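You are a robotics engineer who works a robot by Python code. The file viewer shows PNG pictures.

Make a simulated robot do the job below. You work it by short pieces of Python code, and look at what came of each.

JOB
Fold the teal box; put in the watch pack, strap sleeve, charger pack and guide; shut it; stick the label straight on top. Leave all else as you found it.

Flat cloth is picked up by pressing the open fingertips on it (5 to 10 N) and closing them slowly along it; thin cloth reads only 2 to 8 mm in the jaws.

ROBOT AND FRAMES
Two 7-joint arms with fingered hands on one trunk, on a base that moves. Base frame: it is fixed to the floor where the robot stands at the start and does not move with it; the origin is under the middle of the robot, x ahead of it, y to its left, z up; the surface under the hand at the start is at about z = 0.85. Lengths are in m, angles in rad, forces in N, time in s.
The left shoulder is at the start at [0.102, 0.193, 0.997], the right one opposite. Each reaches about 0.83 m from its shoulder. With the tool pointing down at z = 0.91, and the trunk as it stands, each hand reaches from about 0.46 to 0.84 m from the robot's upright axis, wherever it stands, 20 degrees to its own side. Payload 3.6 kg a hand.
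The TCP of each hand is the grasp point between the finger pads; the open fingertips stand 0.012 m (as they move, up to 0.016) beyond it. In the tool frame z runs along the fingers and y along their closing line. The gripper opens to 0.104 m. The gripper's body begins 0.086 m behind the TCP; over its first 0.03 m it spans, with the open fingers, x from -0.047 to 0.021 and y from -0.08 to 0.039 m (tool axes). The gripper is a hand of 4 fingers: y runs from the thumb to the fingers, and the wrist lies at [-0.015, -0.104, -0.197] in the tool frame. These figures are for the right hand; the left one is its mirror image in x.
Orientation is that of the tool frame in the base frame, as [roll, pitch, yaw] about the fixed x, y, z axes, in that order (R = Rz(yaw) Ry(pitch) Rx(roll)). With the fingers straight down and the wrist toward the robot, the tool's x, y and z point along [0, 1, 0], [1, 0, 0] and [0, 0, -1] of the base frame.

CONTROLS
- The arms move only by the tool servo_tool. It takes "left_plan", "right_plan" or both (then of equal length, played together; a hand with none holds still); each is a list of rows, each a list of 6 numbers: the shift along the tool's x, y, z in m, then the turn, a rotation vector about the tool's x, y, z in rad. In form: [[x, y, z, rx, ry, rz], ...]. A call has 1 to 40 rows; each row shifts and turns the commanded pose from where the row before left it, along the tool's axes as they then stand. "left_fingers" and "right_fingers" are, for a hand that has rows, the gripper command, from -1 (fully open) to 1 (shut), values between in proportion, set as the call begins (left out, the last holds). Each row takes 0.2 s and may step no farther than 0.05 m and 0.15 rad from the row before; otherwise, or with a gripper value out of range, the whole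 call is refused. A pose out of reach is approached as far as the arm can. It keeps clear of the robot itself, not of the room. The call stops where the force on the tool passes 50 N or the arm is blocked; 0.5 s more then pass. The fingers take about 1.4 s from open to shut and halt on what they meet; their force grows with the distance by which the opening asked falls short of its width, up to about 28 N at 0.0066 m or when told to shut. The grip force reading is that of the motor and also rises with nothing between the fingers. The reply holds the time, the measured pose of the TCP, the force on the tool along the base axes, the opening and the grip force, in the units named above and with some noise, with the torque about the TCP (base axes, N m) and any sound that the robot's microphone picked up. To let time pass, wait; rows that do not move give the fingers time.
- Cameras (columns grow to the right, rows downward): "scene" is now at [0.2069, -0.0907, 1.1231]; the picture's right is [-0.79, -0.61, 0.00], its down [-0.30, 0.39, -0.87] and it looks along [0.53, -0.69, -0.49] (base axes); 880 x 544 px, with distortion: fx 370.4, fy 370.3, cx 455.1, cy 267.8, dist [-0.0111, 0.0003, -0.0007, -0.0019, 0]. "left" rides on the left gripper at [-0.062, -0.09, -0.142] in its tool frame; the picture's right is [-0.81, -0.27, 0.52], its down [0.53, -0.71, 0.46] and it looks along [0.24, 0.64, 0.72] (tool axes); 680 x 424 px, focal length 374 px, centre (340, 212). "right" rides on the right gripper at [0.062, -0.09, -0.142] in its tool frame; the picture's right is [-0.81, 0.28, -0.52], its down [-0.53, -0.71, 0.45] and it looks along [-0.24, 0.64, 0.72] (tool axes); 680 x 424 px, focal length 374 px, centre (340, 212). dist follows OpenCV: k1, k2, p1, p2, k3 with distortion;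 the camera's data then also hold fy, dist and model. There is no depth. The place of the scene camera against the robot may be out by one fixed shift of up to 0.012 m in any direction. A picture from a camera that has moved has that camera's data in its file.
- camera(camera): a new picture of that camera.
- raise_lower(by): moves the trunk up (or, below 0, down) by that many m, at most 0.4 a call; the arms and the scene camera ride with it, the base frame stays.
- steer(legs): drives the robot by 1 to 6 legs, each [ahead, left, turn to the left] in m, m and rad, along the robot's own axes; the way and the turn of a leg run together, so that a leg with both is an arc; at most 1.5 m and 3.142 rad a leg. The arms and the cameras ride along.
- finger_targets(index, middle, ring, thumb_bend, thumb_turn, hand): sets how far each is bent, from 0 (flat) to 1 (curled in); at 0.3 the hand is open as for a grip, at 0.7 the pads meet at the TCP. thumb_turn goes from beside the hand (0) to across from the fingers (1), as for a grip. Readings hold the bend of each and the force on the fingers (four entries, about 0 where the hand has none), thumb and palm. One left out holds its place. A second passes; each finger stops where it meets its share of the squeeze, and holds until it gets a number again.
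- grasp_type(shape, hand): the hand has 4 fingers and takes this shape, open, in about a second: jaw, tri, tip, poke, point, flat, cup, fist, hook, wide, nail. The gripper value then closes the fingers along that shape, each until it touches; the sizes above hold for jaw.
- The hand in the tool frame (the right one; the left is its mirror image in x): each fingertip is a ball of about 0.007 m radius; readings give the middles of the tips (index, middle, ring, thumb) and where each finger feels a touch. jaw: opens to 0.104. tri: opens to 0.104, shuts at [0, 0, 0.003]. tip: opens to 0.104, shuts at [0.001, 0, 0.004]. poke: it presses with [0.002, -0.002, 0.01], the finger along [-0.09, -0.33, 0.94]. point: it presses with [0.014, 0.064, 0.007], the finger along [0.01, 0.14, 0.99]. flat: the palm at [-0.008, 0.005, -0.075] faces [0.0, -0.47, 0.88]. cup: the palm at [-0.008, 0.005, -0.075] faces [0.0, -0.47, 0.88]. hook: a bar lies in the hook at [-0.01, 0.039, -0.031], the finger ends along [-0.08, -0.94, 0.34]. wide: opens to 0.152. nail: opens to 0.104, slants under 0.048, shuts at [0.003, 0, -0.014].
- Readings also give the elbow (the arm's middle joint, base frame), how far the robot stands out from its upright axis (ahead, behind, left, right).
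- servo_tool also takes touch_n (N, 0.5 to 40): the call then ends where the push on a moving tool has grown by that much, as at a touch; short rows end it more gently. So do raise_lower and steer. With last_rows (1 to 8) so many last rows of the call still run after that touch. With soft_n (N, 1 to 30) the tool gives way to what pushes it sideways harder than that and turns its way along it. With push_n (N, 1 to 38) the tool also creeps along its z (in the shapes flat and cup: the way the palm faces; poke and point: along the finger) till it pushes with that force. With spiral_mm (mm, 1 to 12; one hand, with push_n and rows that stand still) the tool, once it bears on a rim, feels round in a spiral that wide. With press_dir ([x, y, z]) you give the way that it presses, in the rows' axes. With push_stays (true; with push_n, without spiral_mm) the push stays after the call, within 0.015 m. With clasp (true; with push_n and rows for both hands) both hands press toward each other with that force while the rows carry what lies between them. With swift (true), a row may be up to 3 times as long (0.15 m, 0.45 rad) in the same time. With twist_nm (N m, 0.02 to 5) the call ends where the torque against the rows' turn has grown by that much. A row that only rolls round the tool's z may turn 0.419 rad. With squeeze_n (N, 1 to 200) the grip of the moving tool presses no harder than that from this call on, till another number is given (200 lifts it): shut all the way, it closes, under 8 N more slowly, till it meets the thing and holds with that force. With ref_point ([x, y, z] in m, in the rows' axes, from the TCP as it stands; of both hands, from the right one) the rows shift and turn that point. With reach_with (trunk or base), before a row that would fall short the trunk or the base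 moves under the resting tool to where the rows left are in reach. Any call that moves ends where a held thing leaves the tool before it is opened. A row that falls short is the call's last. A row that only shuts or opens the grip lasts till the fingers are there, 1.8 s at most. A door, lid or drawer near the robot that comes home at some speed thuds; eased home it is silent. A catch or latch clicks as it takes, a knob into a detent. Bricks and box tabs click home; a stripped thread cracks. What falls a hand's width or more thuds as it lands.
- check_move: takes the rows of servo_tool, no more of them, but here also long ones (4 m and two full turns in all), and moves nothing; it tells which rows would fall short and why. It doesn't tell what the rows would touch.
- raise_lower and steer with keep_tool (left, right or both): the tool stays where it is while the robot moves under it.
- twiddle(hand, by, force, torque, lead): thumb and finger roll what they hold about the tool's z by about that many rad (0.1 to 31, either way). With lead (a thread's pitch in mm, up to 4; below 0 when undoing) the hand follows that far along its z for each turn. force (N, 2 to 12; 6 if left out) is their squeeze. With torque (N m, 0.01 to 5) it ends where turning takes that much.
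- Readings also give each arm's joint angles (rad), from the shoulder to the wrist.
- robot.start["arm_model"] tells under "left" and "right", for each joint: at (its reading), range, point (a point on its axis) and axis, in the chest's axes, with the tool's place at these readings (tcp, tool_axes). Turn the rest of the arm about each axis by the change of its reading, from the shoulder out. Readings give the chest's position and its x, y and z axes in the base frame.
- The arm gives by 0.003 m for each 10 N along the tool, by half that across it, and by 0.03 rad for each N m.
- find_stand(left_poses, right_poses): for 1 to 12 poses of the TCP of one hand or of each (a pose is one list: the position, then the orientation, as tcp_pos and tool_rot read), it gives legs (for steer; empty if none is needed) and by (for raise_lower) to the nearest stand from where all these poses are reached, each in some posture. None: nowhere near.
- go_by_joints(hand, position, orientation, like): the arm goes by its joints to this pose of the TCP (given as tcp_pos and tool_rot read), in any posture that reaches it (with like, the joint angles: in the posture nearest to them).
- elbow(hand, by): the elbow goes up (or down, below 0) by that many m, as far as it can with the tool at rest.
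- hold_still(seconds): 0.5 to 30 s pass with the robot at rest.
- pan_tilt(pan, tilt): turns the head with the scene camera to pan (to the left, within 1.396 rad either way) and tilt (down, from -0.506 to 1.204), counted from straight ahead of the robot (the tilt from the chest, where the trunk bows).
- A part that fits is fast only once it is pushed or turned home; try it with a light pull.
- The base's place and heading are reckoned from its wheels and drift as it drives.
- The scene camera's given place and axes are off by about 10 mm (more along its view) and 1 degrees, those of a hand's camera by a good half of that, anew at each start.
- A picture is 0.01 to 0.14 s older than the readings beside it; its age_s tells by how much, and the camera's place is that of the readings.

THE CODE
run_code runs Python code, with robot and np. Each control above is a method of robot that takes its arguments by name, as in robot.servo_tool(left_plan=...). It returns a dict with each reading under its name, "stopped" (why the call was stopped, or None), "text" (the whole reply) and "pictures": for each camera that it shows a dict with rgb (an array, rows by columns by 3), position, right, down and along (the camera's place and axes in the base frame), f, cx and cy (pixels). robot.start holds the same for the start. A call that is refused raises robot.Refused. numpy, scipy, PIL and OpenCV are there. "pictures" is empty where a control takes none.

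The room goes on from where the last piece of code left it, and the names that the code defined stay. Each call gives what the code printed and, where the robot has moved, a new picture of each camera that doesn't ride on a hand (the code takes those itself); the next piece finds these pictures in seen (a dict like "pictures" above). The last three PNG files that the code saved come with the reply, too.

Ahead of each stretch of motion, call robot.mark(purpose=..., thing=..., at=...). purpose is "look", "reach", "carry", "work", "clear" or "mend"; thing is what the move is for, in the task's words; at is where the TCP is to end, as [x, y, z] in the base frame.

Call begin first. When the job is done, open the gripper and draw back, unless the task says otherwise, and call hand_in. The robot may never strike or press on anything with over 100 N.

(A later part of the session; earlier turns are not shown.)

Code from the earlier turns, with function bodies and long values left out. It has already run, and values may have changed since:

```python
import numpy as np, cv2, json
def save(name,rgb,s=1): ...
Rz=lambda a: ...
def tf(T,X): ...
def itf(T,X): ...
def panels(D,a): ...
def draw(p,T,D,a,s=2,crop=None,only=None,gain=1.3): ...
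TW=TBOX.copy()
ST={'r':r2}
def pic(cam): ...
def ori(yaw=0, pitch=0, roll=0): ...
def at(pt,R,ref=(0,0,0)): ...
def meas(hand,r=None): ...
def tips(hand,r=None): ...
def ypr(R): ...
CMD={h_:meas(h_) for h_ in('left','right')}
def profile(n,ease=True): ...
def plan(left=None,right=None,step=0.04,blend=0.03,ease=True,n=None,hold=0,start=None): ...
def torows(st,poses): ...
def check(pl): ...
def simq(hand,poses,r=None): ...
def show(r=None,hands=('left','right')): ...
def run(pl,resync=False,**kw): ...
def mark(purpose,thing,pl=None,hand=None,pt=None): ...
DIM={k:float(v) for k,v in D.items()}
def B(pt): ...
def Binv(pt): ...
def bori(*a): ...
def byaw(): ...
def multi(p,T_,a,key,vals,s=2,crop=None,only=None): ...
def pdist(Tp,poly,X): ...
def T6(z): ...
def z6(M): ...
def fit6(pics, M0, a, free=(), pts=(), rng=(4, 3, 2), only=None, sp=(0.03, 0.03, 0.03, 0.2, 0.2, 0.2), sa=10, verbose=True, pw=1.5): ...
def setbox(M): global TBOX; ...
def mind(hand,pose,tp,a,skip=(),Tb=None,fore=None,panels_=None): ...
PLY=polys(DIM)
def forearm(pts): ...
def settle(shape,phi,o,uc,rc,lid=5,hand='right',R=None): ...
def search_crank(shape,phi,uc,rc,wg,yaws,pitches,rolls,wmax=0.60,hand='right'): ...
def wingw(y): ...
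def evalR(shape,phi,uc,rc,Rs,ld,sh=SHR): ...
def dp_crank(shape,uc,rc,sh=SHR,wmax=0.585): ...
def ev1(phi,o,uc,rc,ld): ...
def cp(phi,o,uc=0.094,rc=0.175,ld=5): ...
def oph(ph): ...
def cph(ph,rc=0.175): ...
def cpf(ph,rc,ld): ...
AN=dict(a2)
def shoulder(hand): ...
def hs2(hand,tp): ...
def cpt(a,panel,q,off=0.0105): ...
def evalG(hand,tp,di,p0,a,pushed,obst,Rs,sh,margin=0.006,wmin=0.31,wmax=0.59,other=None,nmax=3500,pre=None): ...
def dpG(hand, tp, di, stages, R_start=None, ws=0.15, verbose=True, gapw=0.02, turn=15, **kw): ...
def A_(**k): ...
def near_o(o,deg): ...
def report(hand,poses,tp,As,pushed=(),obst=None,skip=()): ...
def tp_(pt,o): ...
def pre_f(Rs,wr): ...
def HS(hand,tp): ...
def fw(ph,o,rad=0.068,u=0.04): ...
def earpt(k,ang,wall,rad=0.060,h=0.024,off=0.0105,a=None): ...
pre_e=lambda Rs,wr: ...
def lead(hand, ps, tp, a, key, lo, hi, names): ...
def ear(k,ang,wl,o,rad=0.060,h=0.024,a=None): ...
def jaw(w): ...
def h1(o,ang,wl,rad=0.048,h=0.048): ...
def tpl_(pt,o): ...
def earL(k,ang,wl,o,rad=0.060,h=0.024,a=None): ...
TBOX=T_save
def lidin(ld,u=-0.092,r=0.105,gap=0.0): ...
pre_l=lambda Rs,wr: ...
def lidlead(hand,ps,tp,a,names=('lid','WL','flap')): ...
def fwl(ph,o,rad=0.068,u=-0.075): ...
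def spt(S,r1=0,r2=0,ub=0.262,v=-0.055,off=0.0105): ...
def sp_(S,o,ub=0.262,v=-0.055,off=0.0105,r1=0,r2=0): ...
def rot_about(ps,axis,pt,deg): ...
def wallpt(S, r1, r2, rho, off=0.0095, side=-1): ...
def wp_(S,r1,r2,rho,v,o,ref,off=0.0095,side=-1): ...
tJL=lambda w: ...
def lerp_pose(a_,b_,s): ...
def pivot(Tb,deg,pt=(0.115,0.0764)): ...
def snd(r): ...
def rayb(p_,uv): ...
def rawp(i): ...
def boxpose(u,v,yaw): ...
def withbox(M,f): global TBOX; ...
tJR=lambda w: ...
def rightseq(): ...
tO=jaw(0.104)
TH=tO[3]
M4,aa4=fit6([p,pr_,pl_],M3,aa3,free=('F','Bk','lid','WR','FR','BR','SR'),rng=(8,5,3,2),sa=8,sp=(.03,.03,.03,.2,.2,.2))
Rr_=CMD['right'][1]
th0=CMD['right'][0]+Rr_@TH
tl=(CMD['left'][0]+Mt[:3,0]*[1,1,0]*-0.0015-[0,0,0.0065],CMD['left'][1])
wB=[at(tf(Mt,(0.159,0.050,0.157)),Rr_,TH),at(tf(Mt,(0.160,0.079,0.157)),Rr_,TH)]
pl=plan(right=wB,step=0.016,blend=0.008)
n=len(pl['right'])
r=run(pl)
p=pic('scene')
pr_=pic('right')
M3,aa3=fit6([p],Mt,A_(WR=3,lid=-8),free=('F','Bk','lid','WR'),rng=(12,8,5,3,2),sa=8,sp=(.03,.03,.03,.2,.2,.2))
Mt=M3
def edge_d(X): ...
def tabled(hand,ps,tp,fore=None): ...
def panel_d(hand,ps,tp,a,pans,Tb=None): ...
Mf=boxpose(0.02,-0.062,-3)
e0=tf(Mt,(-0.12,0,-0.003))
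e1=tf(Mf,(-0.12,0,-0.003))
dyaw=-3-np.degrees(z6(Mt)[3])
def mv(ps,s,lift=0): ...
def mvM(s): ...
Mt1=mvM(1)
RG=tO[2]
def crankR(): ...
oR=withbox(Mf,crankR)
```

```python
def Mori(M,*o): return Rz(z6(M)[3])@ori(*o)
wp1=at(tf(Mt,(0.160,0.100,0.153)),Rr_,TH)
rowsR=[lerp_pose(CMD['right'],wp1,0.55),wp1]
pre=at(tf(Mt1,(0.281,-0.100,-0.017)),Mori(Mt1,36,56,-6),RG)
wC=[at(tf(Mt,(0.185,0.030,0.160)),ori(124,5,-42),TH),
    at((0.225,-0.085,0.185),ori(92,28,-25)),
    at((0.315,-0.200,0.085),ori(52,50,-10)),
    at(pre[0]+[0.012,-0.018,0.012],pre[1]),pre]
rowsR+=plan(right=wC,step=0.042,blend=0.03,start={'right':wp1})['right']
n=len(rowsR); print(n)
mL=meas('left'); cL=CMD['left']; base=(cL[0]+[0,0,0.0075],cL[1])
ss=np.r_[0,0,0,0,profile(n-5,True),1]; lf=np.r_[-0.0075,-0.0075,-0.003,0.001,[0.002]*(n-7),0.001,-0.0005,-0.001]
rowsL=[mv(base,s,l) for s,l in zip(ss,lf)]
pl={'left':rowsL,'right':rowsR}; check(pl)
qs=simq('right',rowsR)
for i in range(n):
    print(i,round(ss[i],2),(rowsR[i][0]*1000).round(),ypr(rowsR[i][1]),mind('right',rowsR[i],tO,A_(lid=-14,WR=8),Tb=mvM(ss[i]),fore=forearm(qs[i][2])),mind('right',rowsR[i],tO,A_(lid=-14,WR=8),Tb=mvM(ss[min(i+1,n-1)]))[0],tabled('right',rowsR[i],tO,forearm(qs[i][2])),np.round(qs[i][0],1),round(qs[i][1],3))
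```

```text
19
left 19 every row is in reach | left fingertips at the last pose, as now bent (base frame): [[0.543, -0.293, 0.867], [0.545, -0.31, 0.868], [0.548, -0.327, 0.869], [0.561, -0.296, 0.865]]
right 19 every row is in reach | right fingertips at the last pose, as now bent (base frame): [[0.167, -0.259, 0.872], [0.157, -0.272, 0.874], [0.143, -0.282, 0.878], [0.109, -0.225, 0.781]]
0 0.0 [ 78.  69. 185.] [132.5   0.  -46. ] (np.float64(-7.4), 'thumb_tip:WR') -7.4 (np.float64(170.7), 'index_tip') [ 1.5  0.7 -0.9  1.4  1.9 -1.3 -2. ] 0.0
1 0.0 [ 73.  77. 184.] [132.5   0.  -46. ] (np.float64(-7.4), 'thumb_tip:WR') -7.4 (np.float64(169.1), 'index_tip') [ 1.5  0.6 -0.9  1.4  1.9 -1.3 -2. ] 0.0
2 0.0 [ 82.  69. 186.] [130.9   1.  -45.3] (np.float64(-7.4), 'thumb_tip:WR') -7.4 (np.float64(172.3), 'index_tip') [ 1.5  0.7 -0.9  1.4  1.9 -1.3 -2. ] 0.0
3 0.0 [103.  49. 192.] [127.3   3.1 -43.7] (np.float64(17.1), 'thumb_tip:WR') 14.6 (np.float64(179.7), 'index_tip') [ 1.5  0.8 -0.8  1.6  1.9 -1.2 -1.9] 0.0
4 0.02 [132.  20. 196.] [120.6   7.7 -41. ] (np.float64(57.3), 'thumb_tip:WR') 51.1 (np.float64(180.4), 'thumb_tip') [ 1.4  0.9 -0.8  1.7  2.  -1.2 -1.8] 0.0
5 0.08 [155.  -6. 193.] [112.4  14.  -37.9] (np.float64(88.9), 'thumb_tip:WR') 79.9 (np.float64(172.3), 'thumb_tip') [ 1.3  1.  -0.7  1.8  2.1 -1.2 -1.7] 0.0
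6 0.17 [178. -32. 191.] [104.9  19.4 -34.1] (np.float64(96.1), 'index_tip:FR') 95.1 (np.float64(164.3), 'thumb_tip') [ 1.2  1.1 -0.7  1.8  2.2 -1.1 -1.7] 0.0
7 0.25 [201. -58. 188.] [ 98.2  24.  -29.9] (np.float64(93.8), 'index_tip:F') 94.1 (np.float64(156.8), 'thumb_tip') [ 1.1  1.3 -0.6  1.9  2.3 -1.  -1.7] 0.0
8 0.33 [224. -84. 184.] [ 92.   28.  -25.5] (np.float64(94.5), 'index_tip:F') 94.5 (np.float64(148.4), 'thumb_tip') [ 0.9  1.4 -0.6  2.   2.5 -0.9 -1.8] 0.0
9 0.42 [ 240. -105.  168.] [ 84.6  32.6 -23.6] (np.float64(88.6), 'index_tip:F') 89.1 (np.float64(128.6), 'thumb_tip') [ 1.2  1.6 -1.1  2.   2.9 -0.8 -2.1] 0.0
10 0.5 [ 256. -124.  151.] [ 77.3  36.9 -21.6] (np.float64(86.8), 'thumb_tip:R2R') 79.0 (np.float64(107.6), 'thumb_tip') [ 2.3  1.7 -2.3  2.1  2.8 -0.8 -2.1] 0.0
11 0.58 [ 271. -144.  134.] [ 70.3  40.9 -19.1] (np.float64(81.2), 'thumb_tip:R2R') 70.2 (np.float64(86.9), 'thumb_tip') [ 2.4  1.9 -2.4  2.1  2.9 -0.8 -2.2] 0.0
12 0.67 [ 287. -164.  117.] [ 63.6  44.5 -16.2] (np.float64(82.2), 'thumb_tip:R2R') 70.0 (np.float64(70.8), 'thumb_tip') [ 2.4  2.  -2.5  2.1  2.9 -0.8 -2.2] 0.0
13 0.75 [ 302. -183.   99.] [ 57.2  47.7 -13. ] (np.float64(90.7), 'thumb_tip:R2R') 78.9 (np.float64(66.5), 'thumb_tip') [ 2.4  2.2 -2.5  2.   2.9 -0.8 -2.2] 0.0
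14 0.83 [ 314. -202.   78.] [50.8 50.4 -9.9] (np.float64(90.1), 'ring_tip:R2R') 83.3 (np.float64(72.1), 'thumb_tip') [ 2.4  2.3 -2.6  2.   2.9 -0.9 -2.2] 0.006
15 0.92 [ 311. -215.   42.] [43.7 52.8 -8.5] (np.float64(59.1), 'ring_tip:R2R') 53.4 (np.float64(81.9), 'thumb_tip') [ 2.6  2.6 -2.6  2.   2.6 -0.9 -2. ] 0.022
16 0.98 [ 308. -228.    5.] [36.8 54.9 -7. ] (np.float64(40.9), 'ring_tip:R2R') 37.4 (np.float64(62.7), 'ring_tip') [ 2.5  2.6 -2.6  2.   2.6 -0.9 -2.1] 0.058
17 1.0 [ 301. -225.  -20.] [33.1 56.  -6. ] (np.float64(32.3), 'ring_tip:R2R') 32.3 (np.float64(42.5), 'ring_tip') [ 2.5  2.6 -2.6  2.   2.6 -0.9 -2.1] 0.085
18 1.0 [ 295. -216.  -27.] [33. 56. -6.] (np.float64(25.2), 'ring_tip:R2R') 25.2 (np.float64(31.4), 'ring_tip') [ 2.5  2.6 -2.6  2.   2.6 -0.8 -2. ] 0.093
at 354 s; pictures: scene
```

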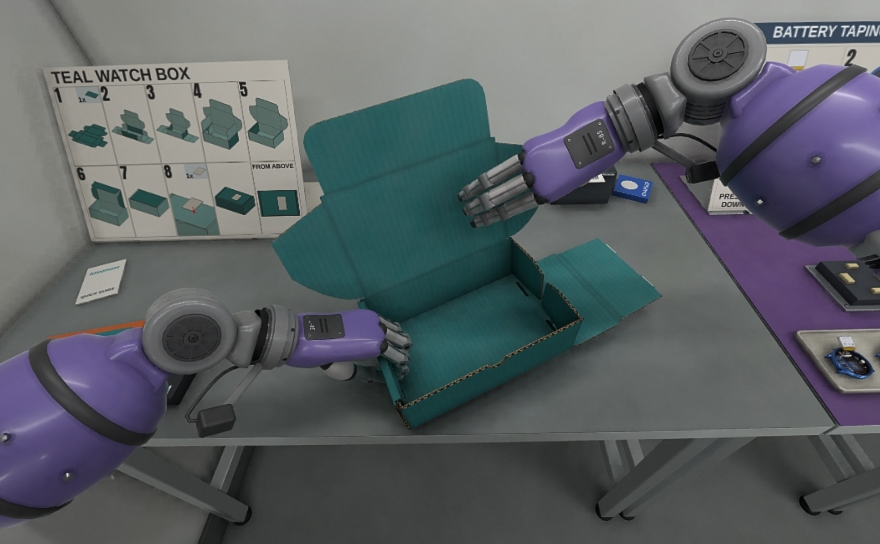

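```python
def mkR(o1,o2,o3,p2=(0.225,-0.085,0.185),p3=(0.315,-0.200,0.085)):
    wC=[at(tf(Mt,(0.185,0.030,0.160)),ori(*o1),TH),at(p2,ori(*o2)),at(p3,ori(*o3)),at(pre[0]+[0.012,-0.018,0.012],pre[1]),pre]
    return rowsR[:2]+plan(right=wC,step=0.042,blend=0.03,start={'right':wp1})['right']
for o1,o2,o3 in [((122,0,-38),(85,8,-12),(45,35,0)),((122,0,-34),(88,15,0),(48,42,8)),((122,3,-30),(90,25,8),(50,48,12))]:
    rr_=mkR(o1,o2,o3); qs=simq('right',rr_+oR)
    print(o1,o2,o3,len(rr_))
    for i in list(range(4,len(rr_),3))+[len(rr_)-1]+list(range(len(rr_),len(qs),2)): print('  ',i,np.round(qs[i][0],1),round(qs[i][1],3),(qs[i][2][3]*1000).round())
```

```text
(122, 0, -38) (85, 8, -12) (45, 35, 0) 22
   4 [ 1.5  0.8 -0.9  1.7  1.8 -1.2 -1.6] 0.0 [ 434. -229.  274.]
   7 [ 1.4  1.1 -0.8  1.9  1.9 -1.1 -1.2] 0.0 [ 487. -288.  293.]
   10 [ 1.3  1.4 -0.8  2.1  2.  -1.  -1. ] 0.0 [ 527. -364.  335.]
   13 [ 1.2  1.8 -1.2  2.3  2.7 -0.4 -1.7] 0.0 [ 536. -456.  408.]
   16 [ 2.1  2.1 -2.3  2.2  2.9 -0.5 -2. ] 0.0 [ 511. -570.  333.]
   19 [ 2.5  2.6 -2.6  2.   2.6 -0.8 -2.1] 0.057 [ 422. -647.  228.]
   21 [ 2.5  2.6 -2.6  2.   2.6 -0.8 -2. ] 0.093 [ 422. -640.  219.]
   22 [ 2.6  2.6 -2.6  2.   2.4 -0.8 -1.8] 0.098 [ 421. -618.  191.]
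   24 [ 2.8  2.6 -2.6  2.   2.3 -1.  -1.6] 0.054 [ 419. -587.  164.]
   26 [ 3.   2.5 -2.6  2.1  2.2 -1.2 -1.4] 0.069 [ 434. -547.  155.]
   28 [ 3.   2.2 -2.6  2.2  2.3 -1.  -1.3] 0.149 [ 496. -501.  218.]
(122, 0, -34) (88, 15, 0) (48, 42, 8) 24
   4 [ 1.5  0.8 -0.9  1.6  1.8 -1.3 -1.6] 0.0 [ 418. -213.  277.]
   7 [ 1.5  1.  -0.9  1.8  2.  -1.3 -1.3] 0.0 [ 463. -256.  285.]
   10 [ 1.4  1.2 -0.8  1.9  2.1 -1.2 -1.1] 0.0 [ 501. -310.  302.]
   13 [ 1.   1.6 -0.9  2.   2.5 -0.8 -1.4] 0.0 [ 536. -404.  363.]
   16 [ 2.1  1.9 -2.2  2.1  2.8 -0.7 -1.8] 0.0 [ 532. -503.  341.]
   19 [ 2.6  2.5 -2.6  2.   2.4 -0.9 -1.7] 0.0 [ 428. -622.  205.]
   22 [ 2.5  2.6 -2.6  2.   2.6 -0.9 -2.1] 0.085 [ 422. -644.  224.]
   23 [ 2.5  2.6 -2.6  2.   2.6 -0.8 -2. ] 0.093 [ 422. -640.  219.]
   24 [ 2.6  2.6 -2.6  2.   2.4 -0.8 -1.8] 0.098 [ 421. -618.  191.]
   26 [ 2.8  2.6 -2.6  2.   2.3 -1.  -1.6] 0.054 [ 419. -587.  164.]
   28 [ 3.   2.5 -2.6  2.1  2.2 -1.2 -1.4] 0.069 [ 434. -547.  155.]
   30 [ 3.   2.2 -2.6  2.2  2.3 -1.  -1.3] 0.149 [ 496. -501.  218.]
(122, 3, -30) (90, 25, 8) (50, 48, 12) 25
   4 [ 1.6  0.7 -0.9  1.5  1.9 -1.3 -1.7] 0.0 [ 406. -203.  278.]
   7 [ 1.5  0.9 -0.9  1.6  2.  -1.3 -1.4] 0.0 [ 445. -238.  281.]
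   10 [ 1.4  1.1 -0.8  1.7  2.2 -1.3 -1.2] 0.0 [ 484. -286.  285.]
   13 [ 1.1  1.4 -0.8  1.8  2.5 -1.1 -1.3] 0.0 [ 525. -367.  317.]
   16 [ 2.4  1.8 -2.4  2.   2.8 -0.8 -1.7] 0.0 [ 534. -473.  318.]
   19 [ 2.4  2.2 -2.6  2.   2.9 -0.8 -1.9] 0.004 [ 488. -584.  264.]
   22 [ 2.5  2.6 -2.6  2.   2.6 -0.9 -2.1] 0.061 [ 422. -644.  224.]
   24 [ 2.5  2.6 -2.6  2.   2.6 -0.8 -2. ] 0.093 [ 422. -640.  219.]
   25 [ 2.6  2.6 -2.6  2.   2.4 -0.8 -1.8] 0.098 [ 421. -618.  191.]
   27 [ 2.8  2.6 -2.6  2.   2.3 -1.  -1.6] 0.054 [ 419. -587.  164.]
   29 [ 3.   2.5 -2.6  2.1  2.2 -1.2 -1.4] 0.069 [ 434. -547.  155.]
   31 [ 3.   2.2 -2.6  2.2  2.3 -1.  -1.3] 0.149 [ 496. -501.  218.]
at 354 s; pictures: none, as the robot has not moved
```

```python
for o1,o2,o3,p2,p3 in [((122,15,-42),(92,45,-28),(55,56,-14),(0.225,-0.075,0.150),(0.305,-0.185,0.070)),
                 ((120,20,-44),(88,50,-35),(52,56,-22),(0.215,-0.085,0.145),(0.290,-0.190,0.060)),
                 ((118,18,-46),(80,45,-42),(48,54,-28),(0.205,-0.095,0.145),(0.280,-0.200,0.060))]:
    rr_=mkR(o1,o2,o3,p2,p3); qs=simq('right',rr_+oR)
    print(o1,o2,o3,len(rr_))
    for i in list(range(4,len(rr_),3))+[len(rr_)-1]+list(range(len(rr_),len(qs),2)): print('  ',i,np.round(qs[i][0],1),round(qs[i][1],3),(qs[i][2][3]*1000).round(),(qs[i][2][5]*1000).round())
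print(robot.check_move(right_plan=torows(CMD['right'],rr_)))
```

```text
(122, 15, -42) (92, 45, -28) (55, 56, -14) 19
   4 [ 1.4  0.8 -0.8  1.5  2.1 -1.3 -1.9] 0.0 [ 430. -234.  255.] [314.  20. 330.]
   7 [ 0.9  1.1 -0.6  1.7  2.5 -1.2 -2. ] 0.0 [ 491. -331.  244.] [407. -54. 247.]
   10 [ 0.1  1.2 -0.   1.8  2.9 -1.1 -2.3] 0.0 [ 521. -436.  260.] [ 467. -167.  168.]
   13 [-0.5  0.9  0.4  1.9  2.9 -1.  -2.3] 0.0 [ 485. -554.  227.] [ 490. -292.  103.]
   16 [-0.5  0.6  0.3  1.8  2.9 -0.9 -2.5] 0.0 [ 412. -629.  193.] [ 449. -396.   25.]
   18 [-0.5  0.5  0.3  1.8  2.8 -0.9 -2.5] 0.0 [ 392. -626.  171.] [ 426. -396.   -2.]
   19 [-0.3  0.6  0.2  1.8  2.8 -0.8 -2.4] 0.0 [ 408. -592.  157.] [ 421. -345.    6.]
   21 [-0.4  0.9  0.2  1.9  2.8 -0.8 -2.2] 0.0 [ 473. -550.  205.] [ 450. -294.   74.]
   23 [ 0.   1.2 -0.1  1.8  2.8 -0.9 -2. ] 0.0 [ 519. -445.  254.] [ 456. -187.  139.]
   25 [ 0.7  1.  -0.5  1.7  2.5 -1.  -1.6] 0.0 [ 481. -354.  207.] [385. -84. 162.]
(120, 20, -44) (88, 50, -35) (52, 56, -22) 19
   4 [ 1.4  0.8 -0.7  1.5  2.2 -1.3 -2. ] 0.0 [ 425. -231.  250.] [317.  27. 324.]
   7 [ 0.8  1.1 -0.5  1.7  2.6 -1.2 -2.2] 0.0 [ 493. -348.  234.] [408. -72. 225.]
   10 [-0.1  1.2  0.1  1.9  2.9 -1.  -2.5] 0.0 [ 514. -462.  243.] [ 455. -196.  147.]
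   13 [-0.5  0.8  0.4  1.9  2.9 -0.9 -2.5] 0.0 [ 472. -576.  222.] [ 467. -319.   88.]
   16 [-0.5  0.6  0.3  1.8  2.9 -0.9 -2.5] 0.0 [ 407. -631.  191.] [ 444. -399.   22.]
   18 [-0.5  0.5  0.3  1.8  2.8 -0.9 -2.5] 0.0 [ 393. -625.  171.] [ 426. -396.   -2.]
   19 [-0.3  0.6  0.2  1.8  2.8 -0.8 -2.4] 0.0 [ 408. -592.  157.] [ 421. -345.    6.]
   21 [-0.4  0.9  0.2  1.9  2.8 -0.8 -2.2] 0.0 [ 474. -550.  206.] [ 450. -294.   74.]
   23 [ 0.   1.2 -0.1  1.8  2.8 -0.9 -2. ] 0.0 [ 519. -445.  254.] [ 456. -187.  139.]
   25 [ 0.7  1.  -0.5  1.7  2.5 -1.  -1.6] 0.0 [ 481. -354.  207.] [385. -84. 162.]
(118, 18, -46) (80, 45, -42) (48, 54, -28) 18
   4 [ 1.3  0.9 -0.7  1.6  2.1 -1.2 -2. ] 0.0 [ 440. -250.  245.] [321.   4. 318.]
   7 [ 0.5  1.3 -0.3  2.   2.6 -0.8 -2.3] 0.0 [ 517. -395.  261.] [ 397. -135.  223.]
   10 [-0.5  1.   0.3  2.1  2.9 -0.7 -2.6] 0.0 [ 504. -527.  248.] [ 433. -268.  141.]
   13 [-0.6  0.7  0.4  2.   2.9 -0.8 -2.6] 0.0 [ 441. -617.  216.] [ 443. -368.   68.]
   16 [-0.5  0.5  0.3  1.8  2.9 -0.9 -2.5] 0.0 [ 394. -632.  179.] [ 432. -405.    4.]
   17 [-0.5  0.5  0.3  1.8  2.8 -0.9 -2.5] 0.0 [ 393. -625.  171.] [ 426. -396.   -2.]
   18 [-0.3  0.6  0.2  1.8  2.8 -0.8 -2.4] 0.0 [ 408. -592.  157.] [ 421. -345.    6.]
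   20 [-0.4  0.9  0.2  1.9  2.8 -0.8 -2.2] 0.0 [ 474. -550.  206.] [ 450. -294.   74.]
   22 [ 0.   1.2 -0.1  1.8  2.8 -0.9 -2. ] 0.0 [ 519. -445.  254.] [ 456. -187.  139.]
   24 [ 0.7  1.  -0.5  1.7  2.5 -1.  -1.6] 0.0 [ 481. -354.  207.] [385. -84. 162.]
{'stopped': None, 'text': 'every row is in reach\nright fingertips at the last pose, as now bent (base frame): [[0.167, -0.259, 0.872], [0.157, -0.272, 0.874], [0.143, -0.282, 0.878], [0.109, -0.226, 0.781]]', 'every row is in reach': '', 'right fingertips at the last pose, as now bent (base frame)': [[0.167, -0.259, 0.872], [0.157, -0.272, 0.874], [0.143, -0.282, 0.878], [0.109, -0.226, 0.781]], 'pictures': {}}
at 356 s; pictures: scene
```

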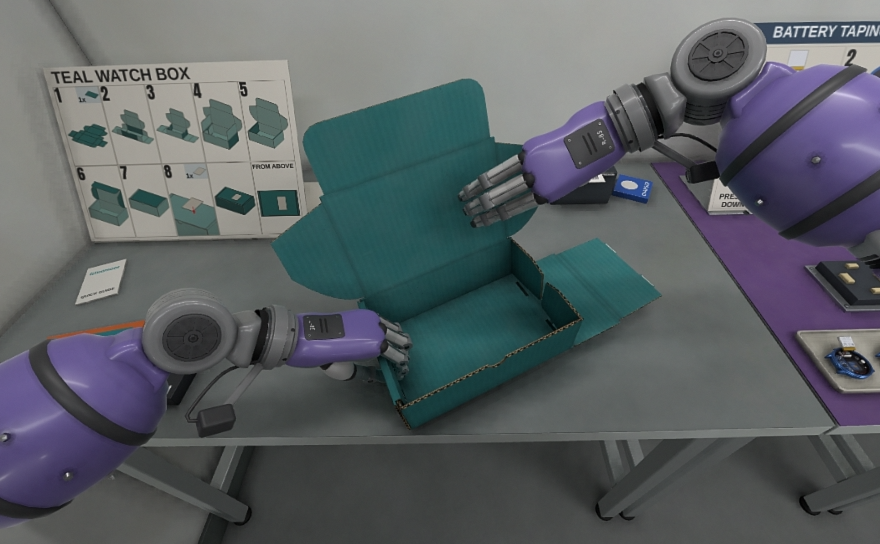

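```python
rowsR=mkR((122,15,-42),(92,45,-28),(55,56,-14),(0.225,-0.075,0.160),(0.305,-0.190,0.075)); n=len(rowsR)
ss=np.r_[0,0,0,0,profile(n-5,True),1]; lf=np.r_[-0.0075,-0.0075,-0.003,0.001,[0.002]*(n-7),0.001,-0.0005,-0.001]
rowsL=[mv(base,s,l) for s,l in zip(ss,lf)]
pl={'left':rowsL,'right':rowsR}
cl_=[mind('right',rowsR[i],tO,A_(lid=-14,WR=8),Tb=mvM(ss[min(i+1,n-1)])) for i in range(3,n)]; print(cl_)
print([tabled('right',ps,tO)[0] for ps in rowsR])
if min(c[0] for c in cl_[1:])>15:
    mark('carry','teal box: square it to the table edge',pl,'left')
    r=run(pl); show(r); print(snd(r))
    p=pic('scene'); pr_=pic('right')
    M3,aa3=fit6([p],Mt1,A_(WR=5,lid=-14),free=('F','Bk','lid','WR','FR','BR'),rng=(12,8,5,3,2),sa=8,sp=(.03,.03,.03,.2,.2,.2))
    save('a.png',draw(p,TW@M3,DIM,aa3,s=2.4,crop=(270,780,80,480)))
    save('b.png',draw(pr_,TW@M3,DIM,aa3,s=1.6))
    print((itf(M3,tips('right'))*1000).round(1),(itf(M3,tips('left'))*1000).round(1))
```

```text
[(np.float64(10.6), 'thumb_tip:WR'), (np.float64(42.9), 'thumb_tip:WR'), (np.float64(67.7), 'thumb_tip:WR'), (np.float64(94.5), 'index_tip:FR'), (np.float64(88.2), 'index_tip:F'), (np.float64(77.8), 'thumb_tip:R2R'), (np.float64(58.4), 'thumb_tip:R2R'), (np.float64(45.4), 'thumb_tip:R2R'), (np.float64(43.4), 'thumb_tip:R2R'), (np.float64(52.7), 'thumb_tip:R2R'), (np.float64(70.3), 'thumb_tip:R2R'), (np.float64(69.1), 'ring_tip:R2R'), (np.float64(45.3), 'ring_tip:R2R'), (np.float64(36.2), 'ring_tip:R2R'), (np.float64(32.3), 'ring_tip:R2R'), (np.float64(25.2), 'ring_tip:R2R')]
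[np.float64(170.7), np.float64(169.1), np.float64(174.4), np.float64(179.3), np.float64(179.7), np.float64(163.5), np.float64(146.8), np.float64(130.6), np.float64(114.5), np.float64(95.8), np.float64(77.2), np.float64(58.8), np.float64(43.3), np.float64(45.9), np.float64(58.3), np.float64(76.4), np.float64(60.3), np.float64(42.5), np.float64(31.4)]
t 360.7 stopped: None {'left_touch': [[-0.0072, 0.0142, 0.0022], [0.0107, 0.0134, 0.0015], [0.0264, 0.0117, -0.0009], [0.0001, 0.0052, 0.0014]], "left joints allow a turn about the tool's z of": [2.094, -2.618], "right joints allow a turn about the tool's z of": [2.269, -3.316]}
  left tcp [-106.1  -60.1   15.7] cmd err [ 0.7 -2.5 -0.5] ypr [-97.7  14.1   0.1] F [ 1.  -1.9  4.9] gap 0.0151 ff [16.1, 3.8, 2.3, 0.0, 20.2, 0.0] bend [0.62, 0.63, 0.63, 0.73, 1.0]
     tips [[-88.2, -68.5, 16.5], [-86.0, -51.3, 18.5], [-86.8, -35.8, 19.7], [-106.3, -61.4, 14.6]] elbow [-350. -296.  180.] q [ 1.09  0.68 -0.74  1.46  1.76 -1.4  -1.34]
  right tcp [ 294.2 -216.   -22.5] cmd err [-0.6  0.5  4.5] ypr [33.4 55.5 -5.7] F [-0.2 -0.   0.9] gap 0.0963 ff [0.0, 0.0, 0.0, 0.0, 0.1, 0.0] bend [0.31, 0.3, 0.3, 0.34, 0.97]
     tips [[265.7, -192.2, 21.9], [279.2, -181.9, 25.4], [294.7, -174.4, 28.9], [316.3, -241.3, -72.7]] elbow [ 322. -631.  131.] q [-0.36  0.25  0.47  1.8   2.42 -1.02 -2.15]
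[]
base at [ 19.7 -63.7  11.1] yaw,roll,pitch [-3.3 -5.3  0.2] {'F': 87.1, 'Bk': 89.5, 'lid': -3.2, 'WR': 2.6, 'FR': 91.0, 'BR': 86.9} n [101] rms 0.53
[[ 253.  -114.1  -11.9]
 [ 266.2 -103.    -9.7]
 [ 281.4  -94.7   -7.6]
 [ 297.5 -160.6 -110.8]] [[-106.5  -10.9   15.3]
 [-105.     6.3   17. ]
 [-106.6   21.8   18.4]
 [-125.1   -4.9   15. ]]
at 362 s; pictures: scene, a.png, b.png
```

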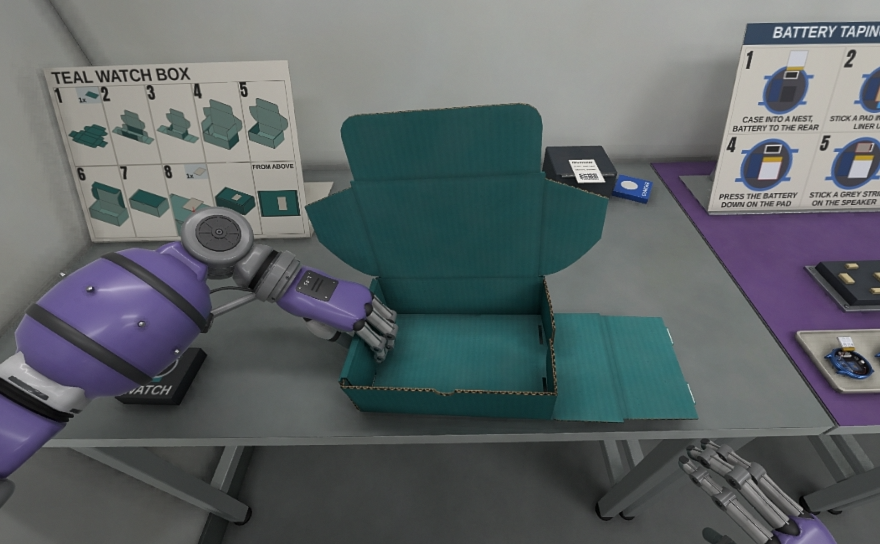

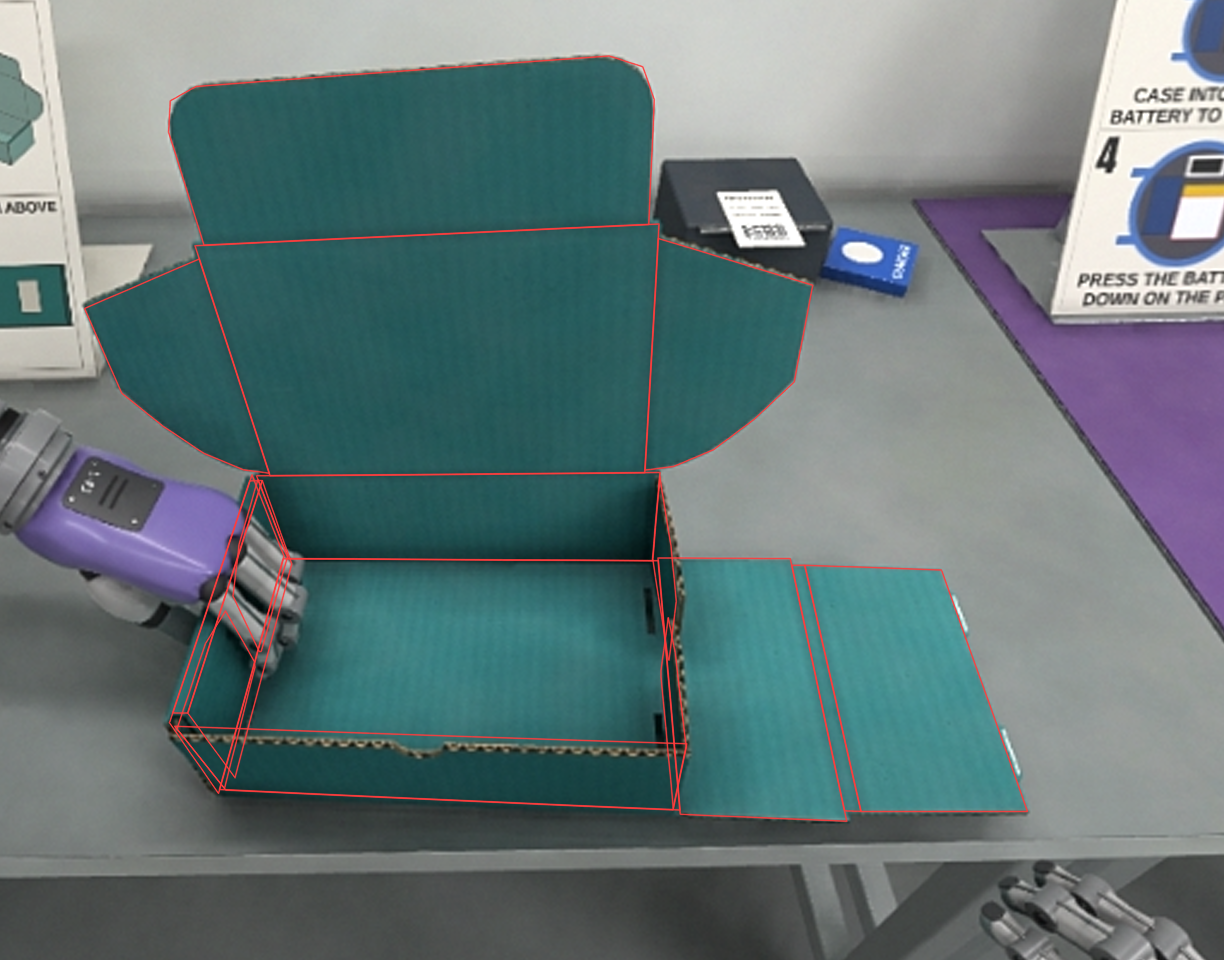

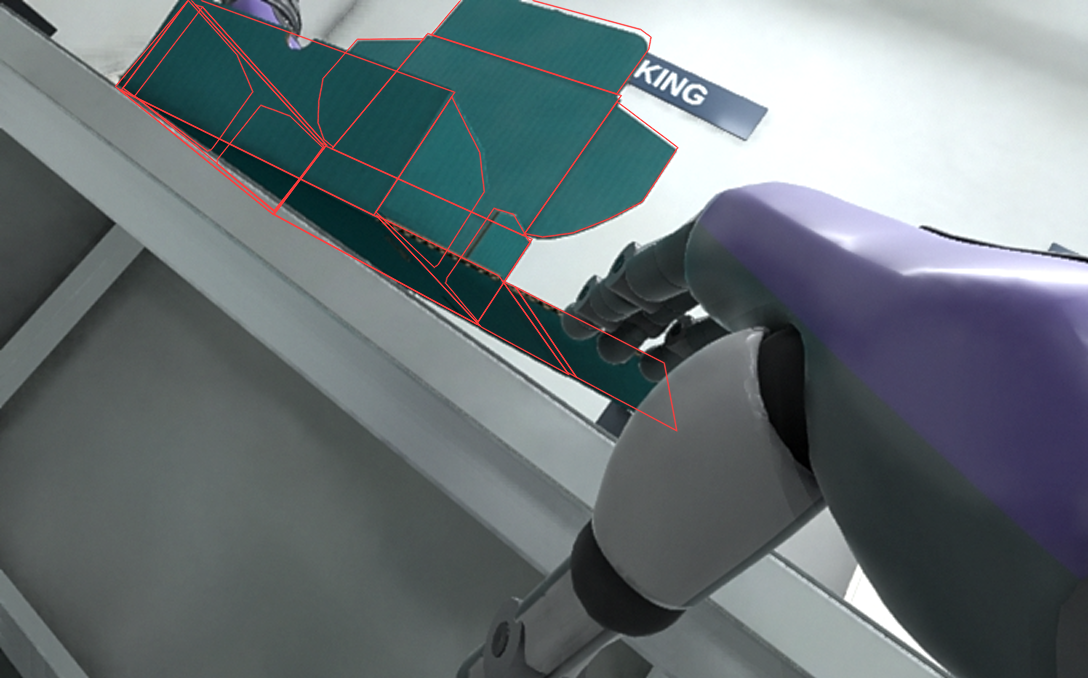

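```python
Mt=M3; AN.update(F=85,Bk=89.5,lid=-3.2,WR=2.6,FR=91,BR=87,SL=90,R1L=90,R2L=90)
e1=tf(Mt,(-0.12,0,-0.003)); yw=z6(Mt)[3]
Mf=T6([e1[0]+0.12*np.cos(yw),e1[1]+0.12*np.sin(yw),0.003,yw,0,0]); setbox(Mf); Tb_=Mf; print(z6(Mf)*[1e3,1e3,1e3,57.3,57.3,57.3])
o_=Mori(Mt,37,56,-5)
wU=[at(tf(Mt,(0.275,-0.080,-0.016)),o_,RG),at(tf(Mt,(0.268,-0.062,-0.016)),o_,RG)]
for ps in wU: print(panel_d('right',ps,tO,AN,('R2R','SR'),Tb=Mt),tabled('right',ps,tO),((tO@ps[1].T+ps[0])*1000).round().tolist())
tOL=tO*[-1,1,1]
Lo=at(B((-0.050,0.006,0.017)),bori(-88,-3,0),tOL[1]); Lp=at(B((-0.052,0.006,0.0035)),bori(-88,-3,0),tOL[1])
Lc=at(B((-0.050,0.006,0.010)),bori(-88,-3,0),tOL[1])
print(panel_d('left',Lc,tOL,AN,('R1L','SL','R2L','WL','lid','Bk','F')),tabled('left',Lc,tOL),(Binv(tOL@Lc[1].T+Lc[0])*1000).round().tolist())
print('ref now',panel_d('left',meas('left'),np.array(ST['r']['left_fingertips']),AN,('R1L',),Tb=Mt))
rowsL=[lerp_pose(CMD['left'],Lo,s) for s in (0.08,0.28,0.55,0.8,0.95,1.0)]+[lerp_pose(Lo,Lp,s) for s in (0.4,0.8,1.0)]
rowsL=[(a_+[0,0,dz],b_) for (a_,b_),dz in zip(rowsL,(0,0.002,0.003,0.002,0.001,0,0,0,0))]
check({'left':rowsL}); print(simq('left',rowsL)[-1][0].round(2))
```

```text
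[ 20.4457 -63.7203   3.      -3.315    0.       0.    ]
(np.float64(8.5), 'ring_tip', array([275., -80., -16.])) (np.float64(15.9), 'ring_tip') [[261.0, -175.0, 14.0], [275.0, -166.0, 16.0], [290.0, -159.0, 20.0], [311.0, -223.0, -83.0]]
(np.float64(-3.2), 'ring_tip', array([279., -74.,  -6.])) (np.float64(7.5), 'middle_tip') [[255.0, -157.0, 14.0], [269.0, -147.0, 15.0], [284.0, -141.0, 19.0], [305.0, -205.0, -84.0]]
(np.float64(5.5), 'thenar', array([-142.,  -10.,   84.])) (np.float64(2.5), 'index_tip') [[-49.0, -11.0, 10.0], [-50.0, 6.0, 10.0], [-49.0, 22.0, 14.0], [-168.0, -9.0, 17.0]]
ref now (np.float64(-0.9), 'index', array([-103.,  -13.,   78.]))
left 9 every row is in reach | left fingertips at the last pose, as now bent (base frame): [[0.526, -0.292, 0.855], [0.529, -0.309, 0.856], [0.533, -0.324, 0.858], [0.544, -0.293, 0.858]]
[ 1.17  0.67 -0.89  1.67  1.44 -1.34 -0.93]
at 364 s; pictures: scene
```

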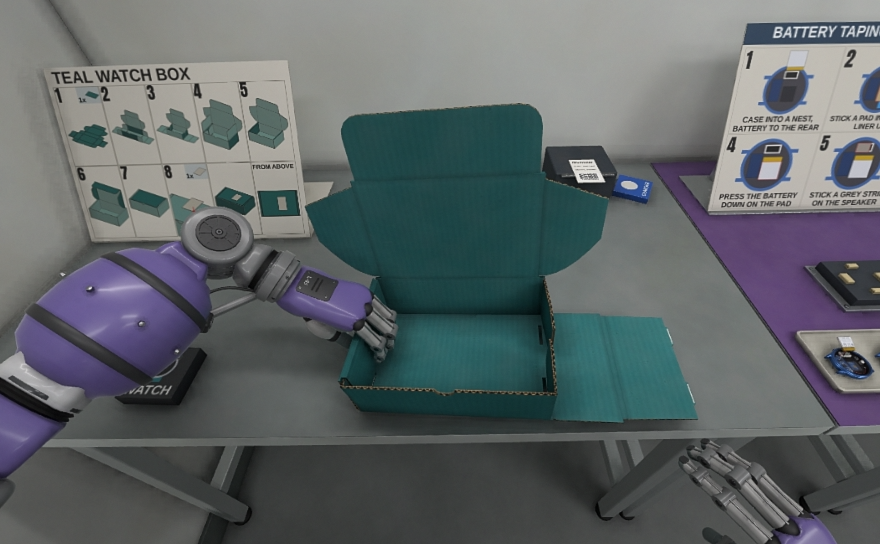

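```python
wU=[at(tf(Mt,(0.275,-0.082,-0.019)),o_,RG),at(tf(Mt,(0.267,-0.063,-0.019)),o_,RG)]
pl=plan(right=wU,step=0.016,blend=0.006)
mark('reach','teal box: right side wall',pl,'right')
r=run(pl); show(r,('right',)); print((itf(Mt,tips('right'))*1000).round(1))
tp_r=itf(Mt,tips('right'))[2]
if r['stopped'] is None and tp_r[1]>-0.067 and np.linalg.norm(r['right_ft_force'])<4:
    mark('work','teal box: hold base down',{'left':rowsL},'left')
    r=run({'left':rowsL},left_fingers=-1); show(r); print(snd(r))
p=pic('scene'); pr_=pic('right')
M3,aa3=fit6([p],Mf,A_(SR=7,R1R=3,R2R=3),free=('F','Bk','lid','WR','SR','R1R','R2R'),rng=(8,5,3,2),sa=4,sp=(.03,.03,.003,.2,.02,.02))
save('a.png',draw(p,TW@M3,DIM,aa3,s=2.4,crop=(270,780,80,480)))
save('b.png',draw(pr_,TW@M3,DIM,aa3,s=1.6))
print((itf(M3,tips('right'))*1000).round(1),(itf(M3,tips('left'))*1000).round(1))
```

```text
t 365.2 stopped: None {'left_touch': [[-0.0062, 0.0143, 0.0017], [0.0092, 0.0134, 0.0023], [0.0268, 0.0116, -0.001], [0.0004, 0.0041, 0.0013]], "right joints allow a turn about the tool's z of": [2.094, -4.712]}
  right tcp [ 281.9 -182.9  -30.8] cmd err [-1.1 -0.5  4.8] ypr [34.  55.6 -4.9] F [-0.5  0.6 -0.9] gap 0.0963 ff [0.1, 0.0, 0.2, 0.0, 0.1, 0.0] bend [0.31, 0.3, 0.3, 0.34, 0.97]
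     tips [[253.8, -159.2, 13.8], [267.2, -148.7, 17.0], [282.7, -141.0, 20.3], [303.8, -208.3, -81.1]] elbow [ 329. -608.  122.] q [-0.27  0.28  0.4   1.77  2.38 -0.95 -2.12]
[[ 238.5  -81.9  -18.9]
 [ 251.5  -70.6  -16.9]
 [ 266.7  -62.1  -15. ]
 [ 282.4 -128.4 -118. ]]
t 367.6 stopped: None {'left_touch': [None, [0.0095, 0.0603, 0.0103], None, None], "left joints allow a turn about the tool's z of": [2.443, -2.269]}
  left tcp [-88.  -65.6  14.8] cmd err [ 2.  -1.3  4.2] ypr [-91.9  -1.6   0.1] F [-3.6 -0.9 13.9] gap 0.0949 ff [0.0, 13.2, 0.0, 0.0, 0.0, 0.0] bend [0.3, 0.31, 0.3, 0.34, 0.97]
     tips [[-31.3, -73.4, 10.2], [-29.6, -57.3, 9.9], [-26.0, -40.7, 13.2], [-146.7, -63.7, 16.1]] elbow [-347. -287.  182.] q [ 1.16  0.67 -0.86  1.68  1.46 -1.35 -0.95]
  right tcp [ 281.5 -183.3  -30.7] cmd err [-1.5 -0.9  4.9] ypr [34.  55.6 -4.9] F [ 0.2 -0.   0.1] gap 0.0963 ff [0.0, 0.0, 0.0, 0.0, 0.0, 0.0] bend [0.31, 0.3, 0.3, 0.34, 0.97]
     tips [[253.4, -159.6, 13.9], [266.8, -149.1, 17.1], [282.2, -141.4, 20.4], [303.4, -208.7, -81.0]] elbow [ 329. -608.  122.] q [-0.27  0.28  0.4   1.77  2.38 -0.95 -2.12]
[]
base at [ 27.5 -58.3   1.4] yaw,roll,pitch [ 0.7 -0.3  0.2] {'F': 84.4, 'Bk': 89.5, 'lid': -2.8, 'WR': 2.5, 'SR': -0.7, 'R1R': 1.5, 'R2R': 1.8} n [95] rms 0.46
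[[ 224.8 -103.8   11.7]
 [ 238.4  -93.5   14.8]
 [ 253.9  -86.    18. ]
 [ 273.7 -153.9  -83.2]] [[ -58.9  -14.4    9.2]
 [ -57.1    1.7    8.9]
 [ -53.2   18.2   12. ]
 [-174.1   -3.4   15.6]]
at 368 s; pictures: scene, a.png, b.png
```

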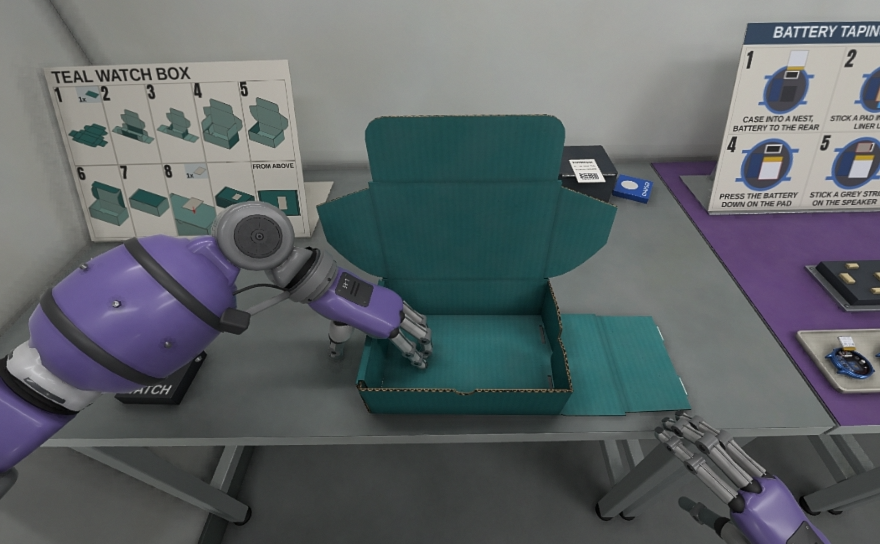

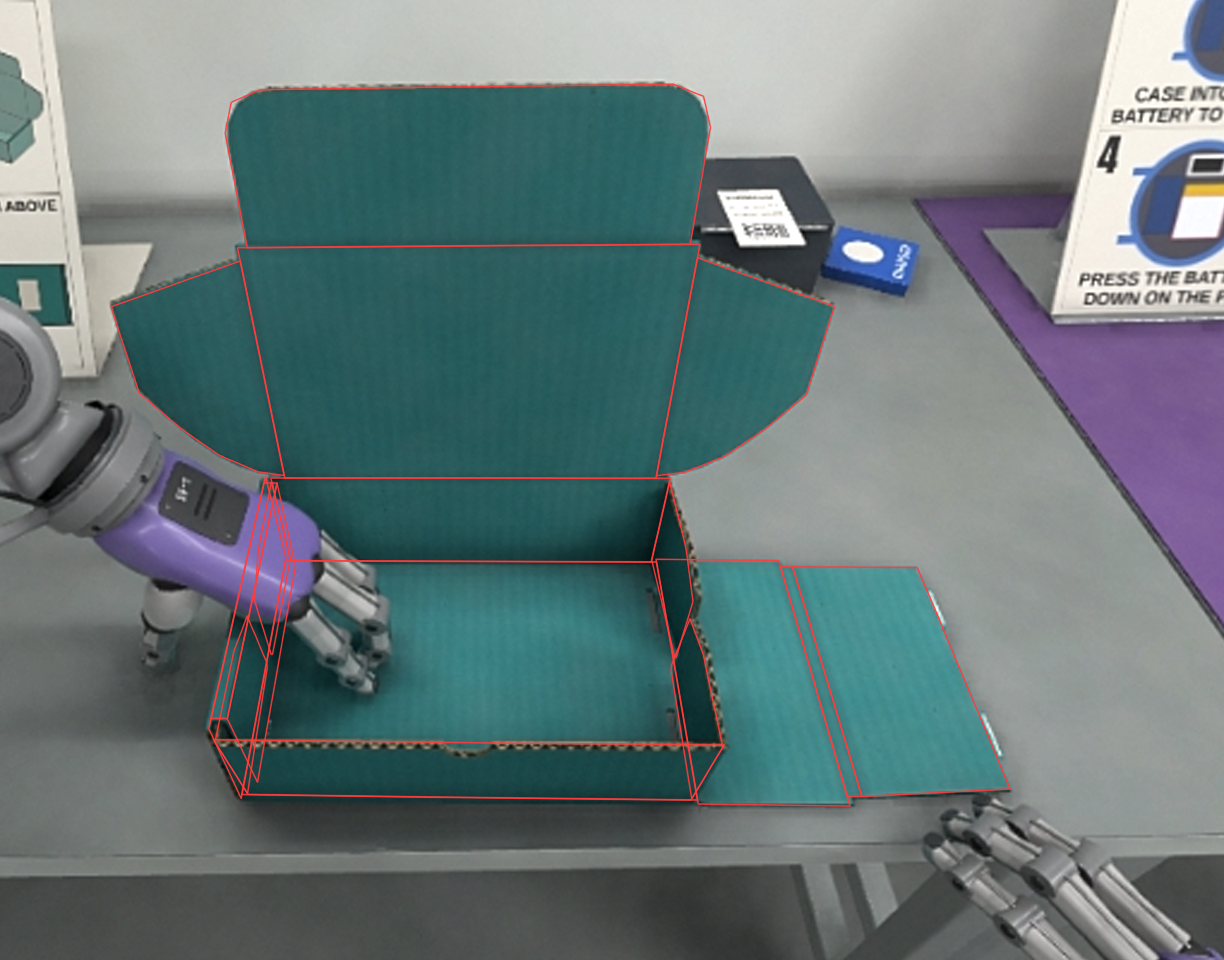

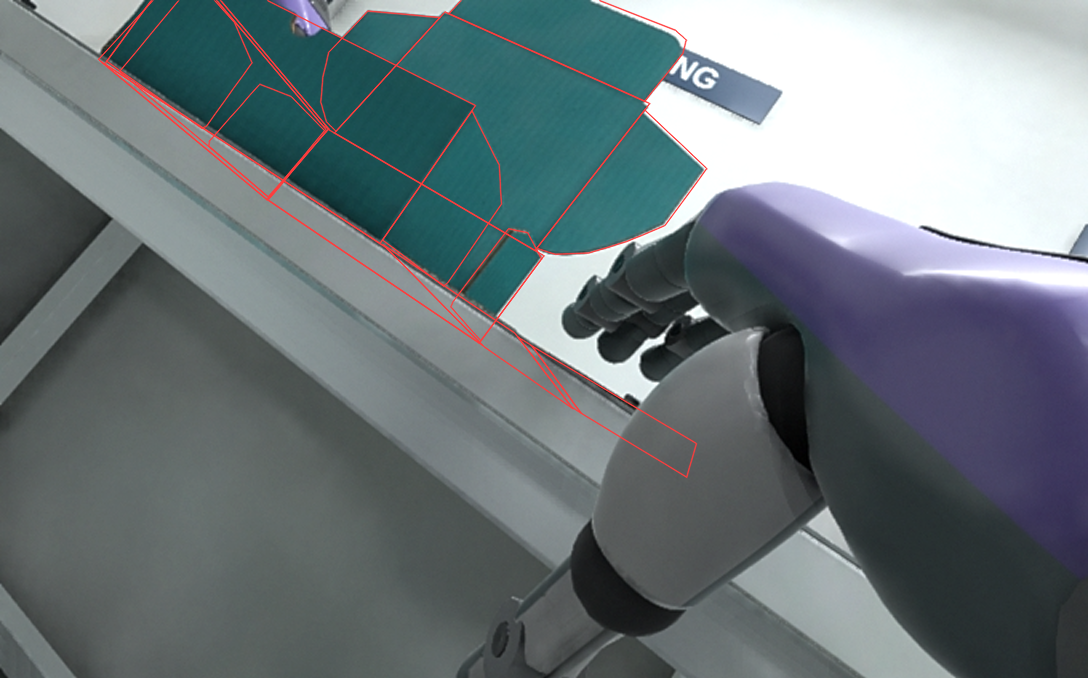

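```python
Mf=T6([*z6(M3)[:2],0.003,z6(M3)[3],0,0]); Mn=Mf.copy(); Mn[1,3]-=0.049
o_=Mori(Mn,37,56,-5); ez=np.array([0.001,0.0005,-0.0045])
fin=at(tf(Mn,(0.272,-0.080,-0.023))+ez,o_,RG)
rg0=CMD['right'][0]+CMD['right'][1]@RG
wU=[at(rg0+[0.008,-0.028,-0.001],o_,RG),fin]
rowsR=plan(right=wU,step=0.02,blend=0.01)['right']; print(len(rowsR))
sL=[0.0,0.05,0.17,0.35,0.55,0.75,0.92,1.03,1.1,1.06,1.03]
rowsL=[(CMD['left'][0]+[0,-0.049*s,0],CMD['left'][1]) for s in sL]
rowsR+= [rowsR[-1]]*(len(sL)-len(rowsR))
for i,(ps,s) in enumerate(zip(rowsR,sL)):
    Mi=Mf.copy(); Mi[1,3]-=0.049*min(1,s); q=(ps[0]-ez,ps[1])
    print(i,panel_d('right',q,tO,AN,('R2R','SR'),Tb=Mi)[:2],tabled('right',q,tO))
pl={'left':rowsL,'right':rowsR}
mark('mend','teal box: draw right panel over the table edge',pl,'left')
r=run(pl); show(r); print(snd(r))
p=pic('scene'); pr_=pic('right')
M3,aa3=fit6([p],Mn,A_(SR=0),free=('F','Bk','lid','WR','SR'),rng=(10,6,3,2),sa=3,sp=(.03,.03,.002,.2,.005,.005))
save('a.png',draw(p,TW@M3,DIM,aa3,s=2.4,crop=(270,780,80,520)))
save('b.png',draw(pr_,TW@M3,DIM,aa3,s=1.6))
print((itf(M3,tips('right'))*1000).round(1),(itf(M3,tips('left'))*1000).round(1), edge_d(tf(M3,(0.279,-0.0705,0)))*1000)
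```

```text
5
0 (np.float64(21.8), 'ring_tip') (np.float64(10.9), 'middle_tip')
1 (np.float64(34.3), 'ring_tip') (np.float64(20.6), 'ring_tip')
2 (np.float64(33.6), 'ring_tip') (np.float64(21.6), 'ring_tip')
3 (np.float64(32.7), 'ring_tip') (np.float64(27.2), 'ring_tip')
4 (np.float64(29.6), 'ring_tip') (np.float64(29.9), 'ring_tip')
5 (np.float64(21.8), 'ring_tip') (np.float64(29.9), 'ring_tip')
6 (np.float64(16.2), 'ring_tip') (np.float64(29.9), 'ring_tip')
7 (np.float64(13.5), 'ring_tip') (np.float64(29.9), 'ring_tip')
8 (np.float64(13.5), 'ring_tip') (np.float64(29.9), 'ring_tip')
9 (np.float64(13.5), 'ring_tip') (np.float64(29.9), 'ring_tip')
10 (np.float64(13.5), 'ring_tip') (np.float64(29.9), 'ring_tip')
t 371.4 stopped: None {'left_touch': [None, [0.0099, 0.0654, 0.0111], None, None], "left joints allow a turn about the tool's z of": [2.793, -2.793], "right joints allow a turn about the tool's z of": [2.269, -1.571]}
  left tcp [ -86.5 -114.4   15.6] cmd err [3.5 0.5 5. ] ypr [-91.5  -1.4   0.2] F [ 3.7  1.9 11.3] gap 0.0962 ff [0.0, 11.4, 0.0, 0.0, 0.1, 0.1] bend [0.3, 0.29, 0.3, 0.34, 0.97]
     tips [[-29.7, -121.7, 11.2], [-25.2, -106.8, 10.8], [-24.7, -89.0, 14.3], [-145.7, -112.4, 15.1]] elbow [-371. -318.  186.] q [ 1.06  0.78 -0.85  1.9   1.44 -1.3  -0.85]
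  right tcp [ 304.4 -223.2  -70.9] cmd err [0.4 0.8 5.5] ypr [37.8 56.1 -4.6] F [0.9 0.3 0. ] gap 0.0963 ff [0.0, 0.1, 0.0, 0.0, 0.0, 0.0] bend [0.31, 0.3, 0.3, 0.34, 0.97]
     tips [[275.2, -201.5, -25.9], [287.9, -190.2, -22.8], [302.8, -181.5, -19.7], [327.4, -246.9, -121.5]] elbow [ 337. -600.  114.] q [-0.25  0.3   0.43  1.54  2.44 -1.19 -2.24]
[]
base at [  30.1 -117.4    2.6] yaw,roll,pitch [1.2 0.1 0. ] {'F': 85.4, 'Bk': 90.6, 'lid': -1.5, 'WR': 2.6, 'SR': 0.5} n [21] rms 0.34
[[ 243.3  -89.3  -28.1]
 [ 256.2  -78.2  -24.9]
 [ 271.3  -69.8  -21.8]
 [ 294.8 -135.7 -123.5]] [[ -59.9   -3.1    8.5]
 [ -55.1   11.7    8.1]
 [ -54.2   29.5   11.6]
 [-175.7    8.6   12.1]] [35.7956]
at 372 s; pictures: scene, a.png, b.png
```

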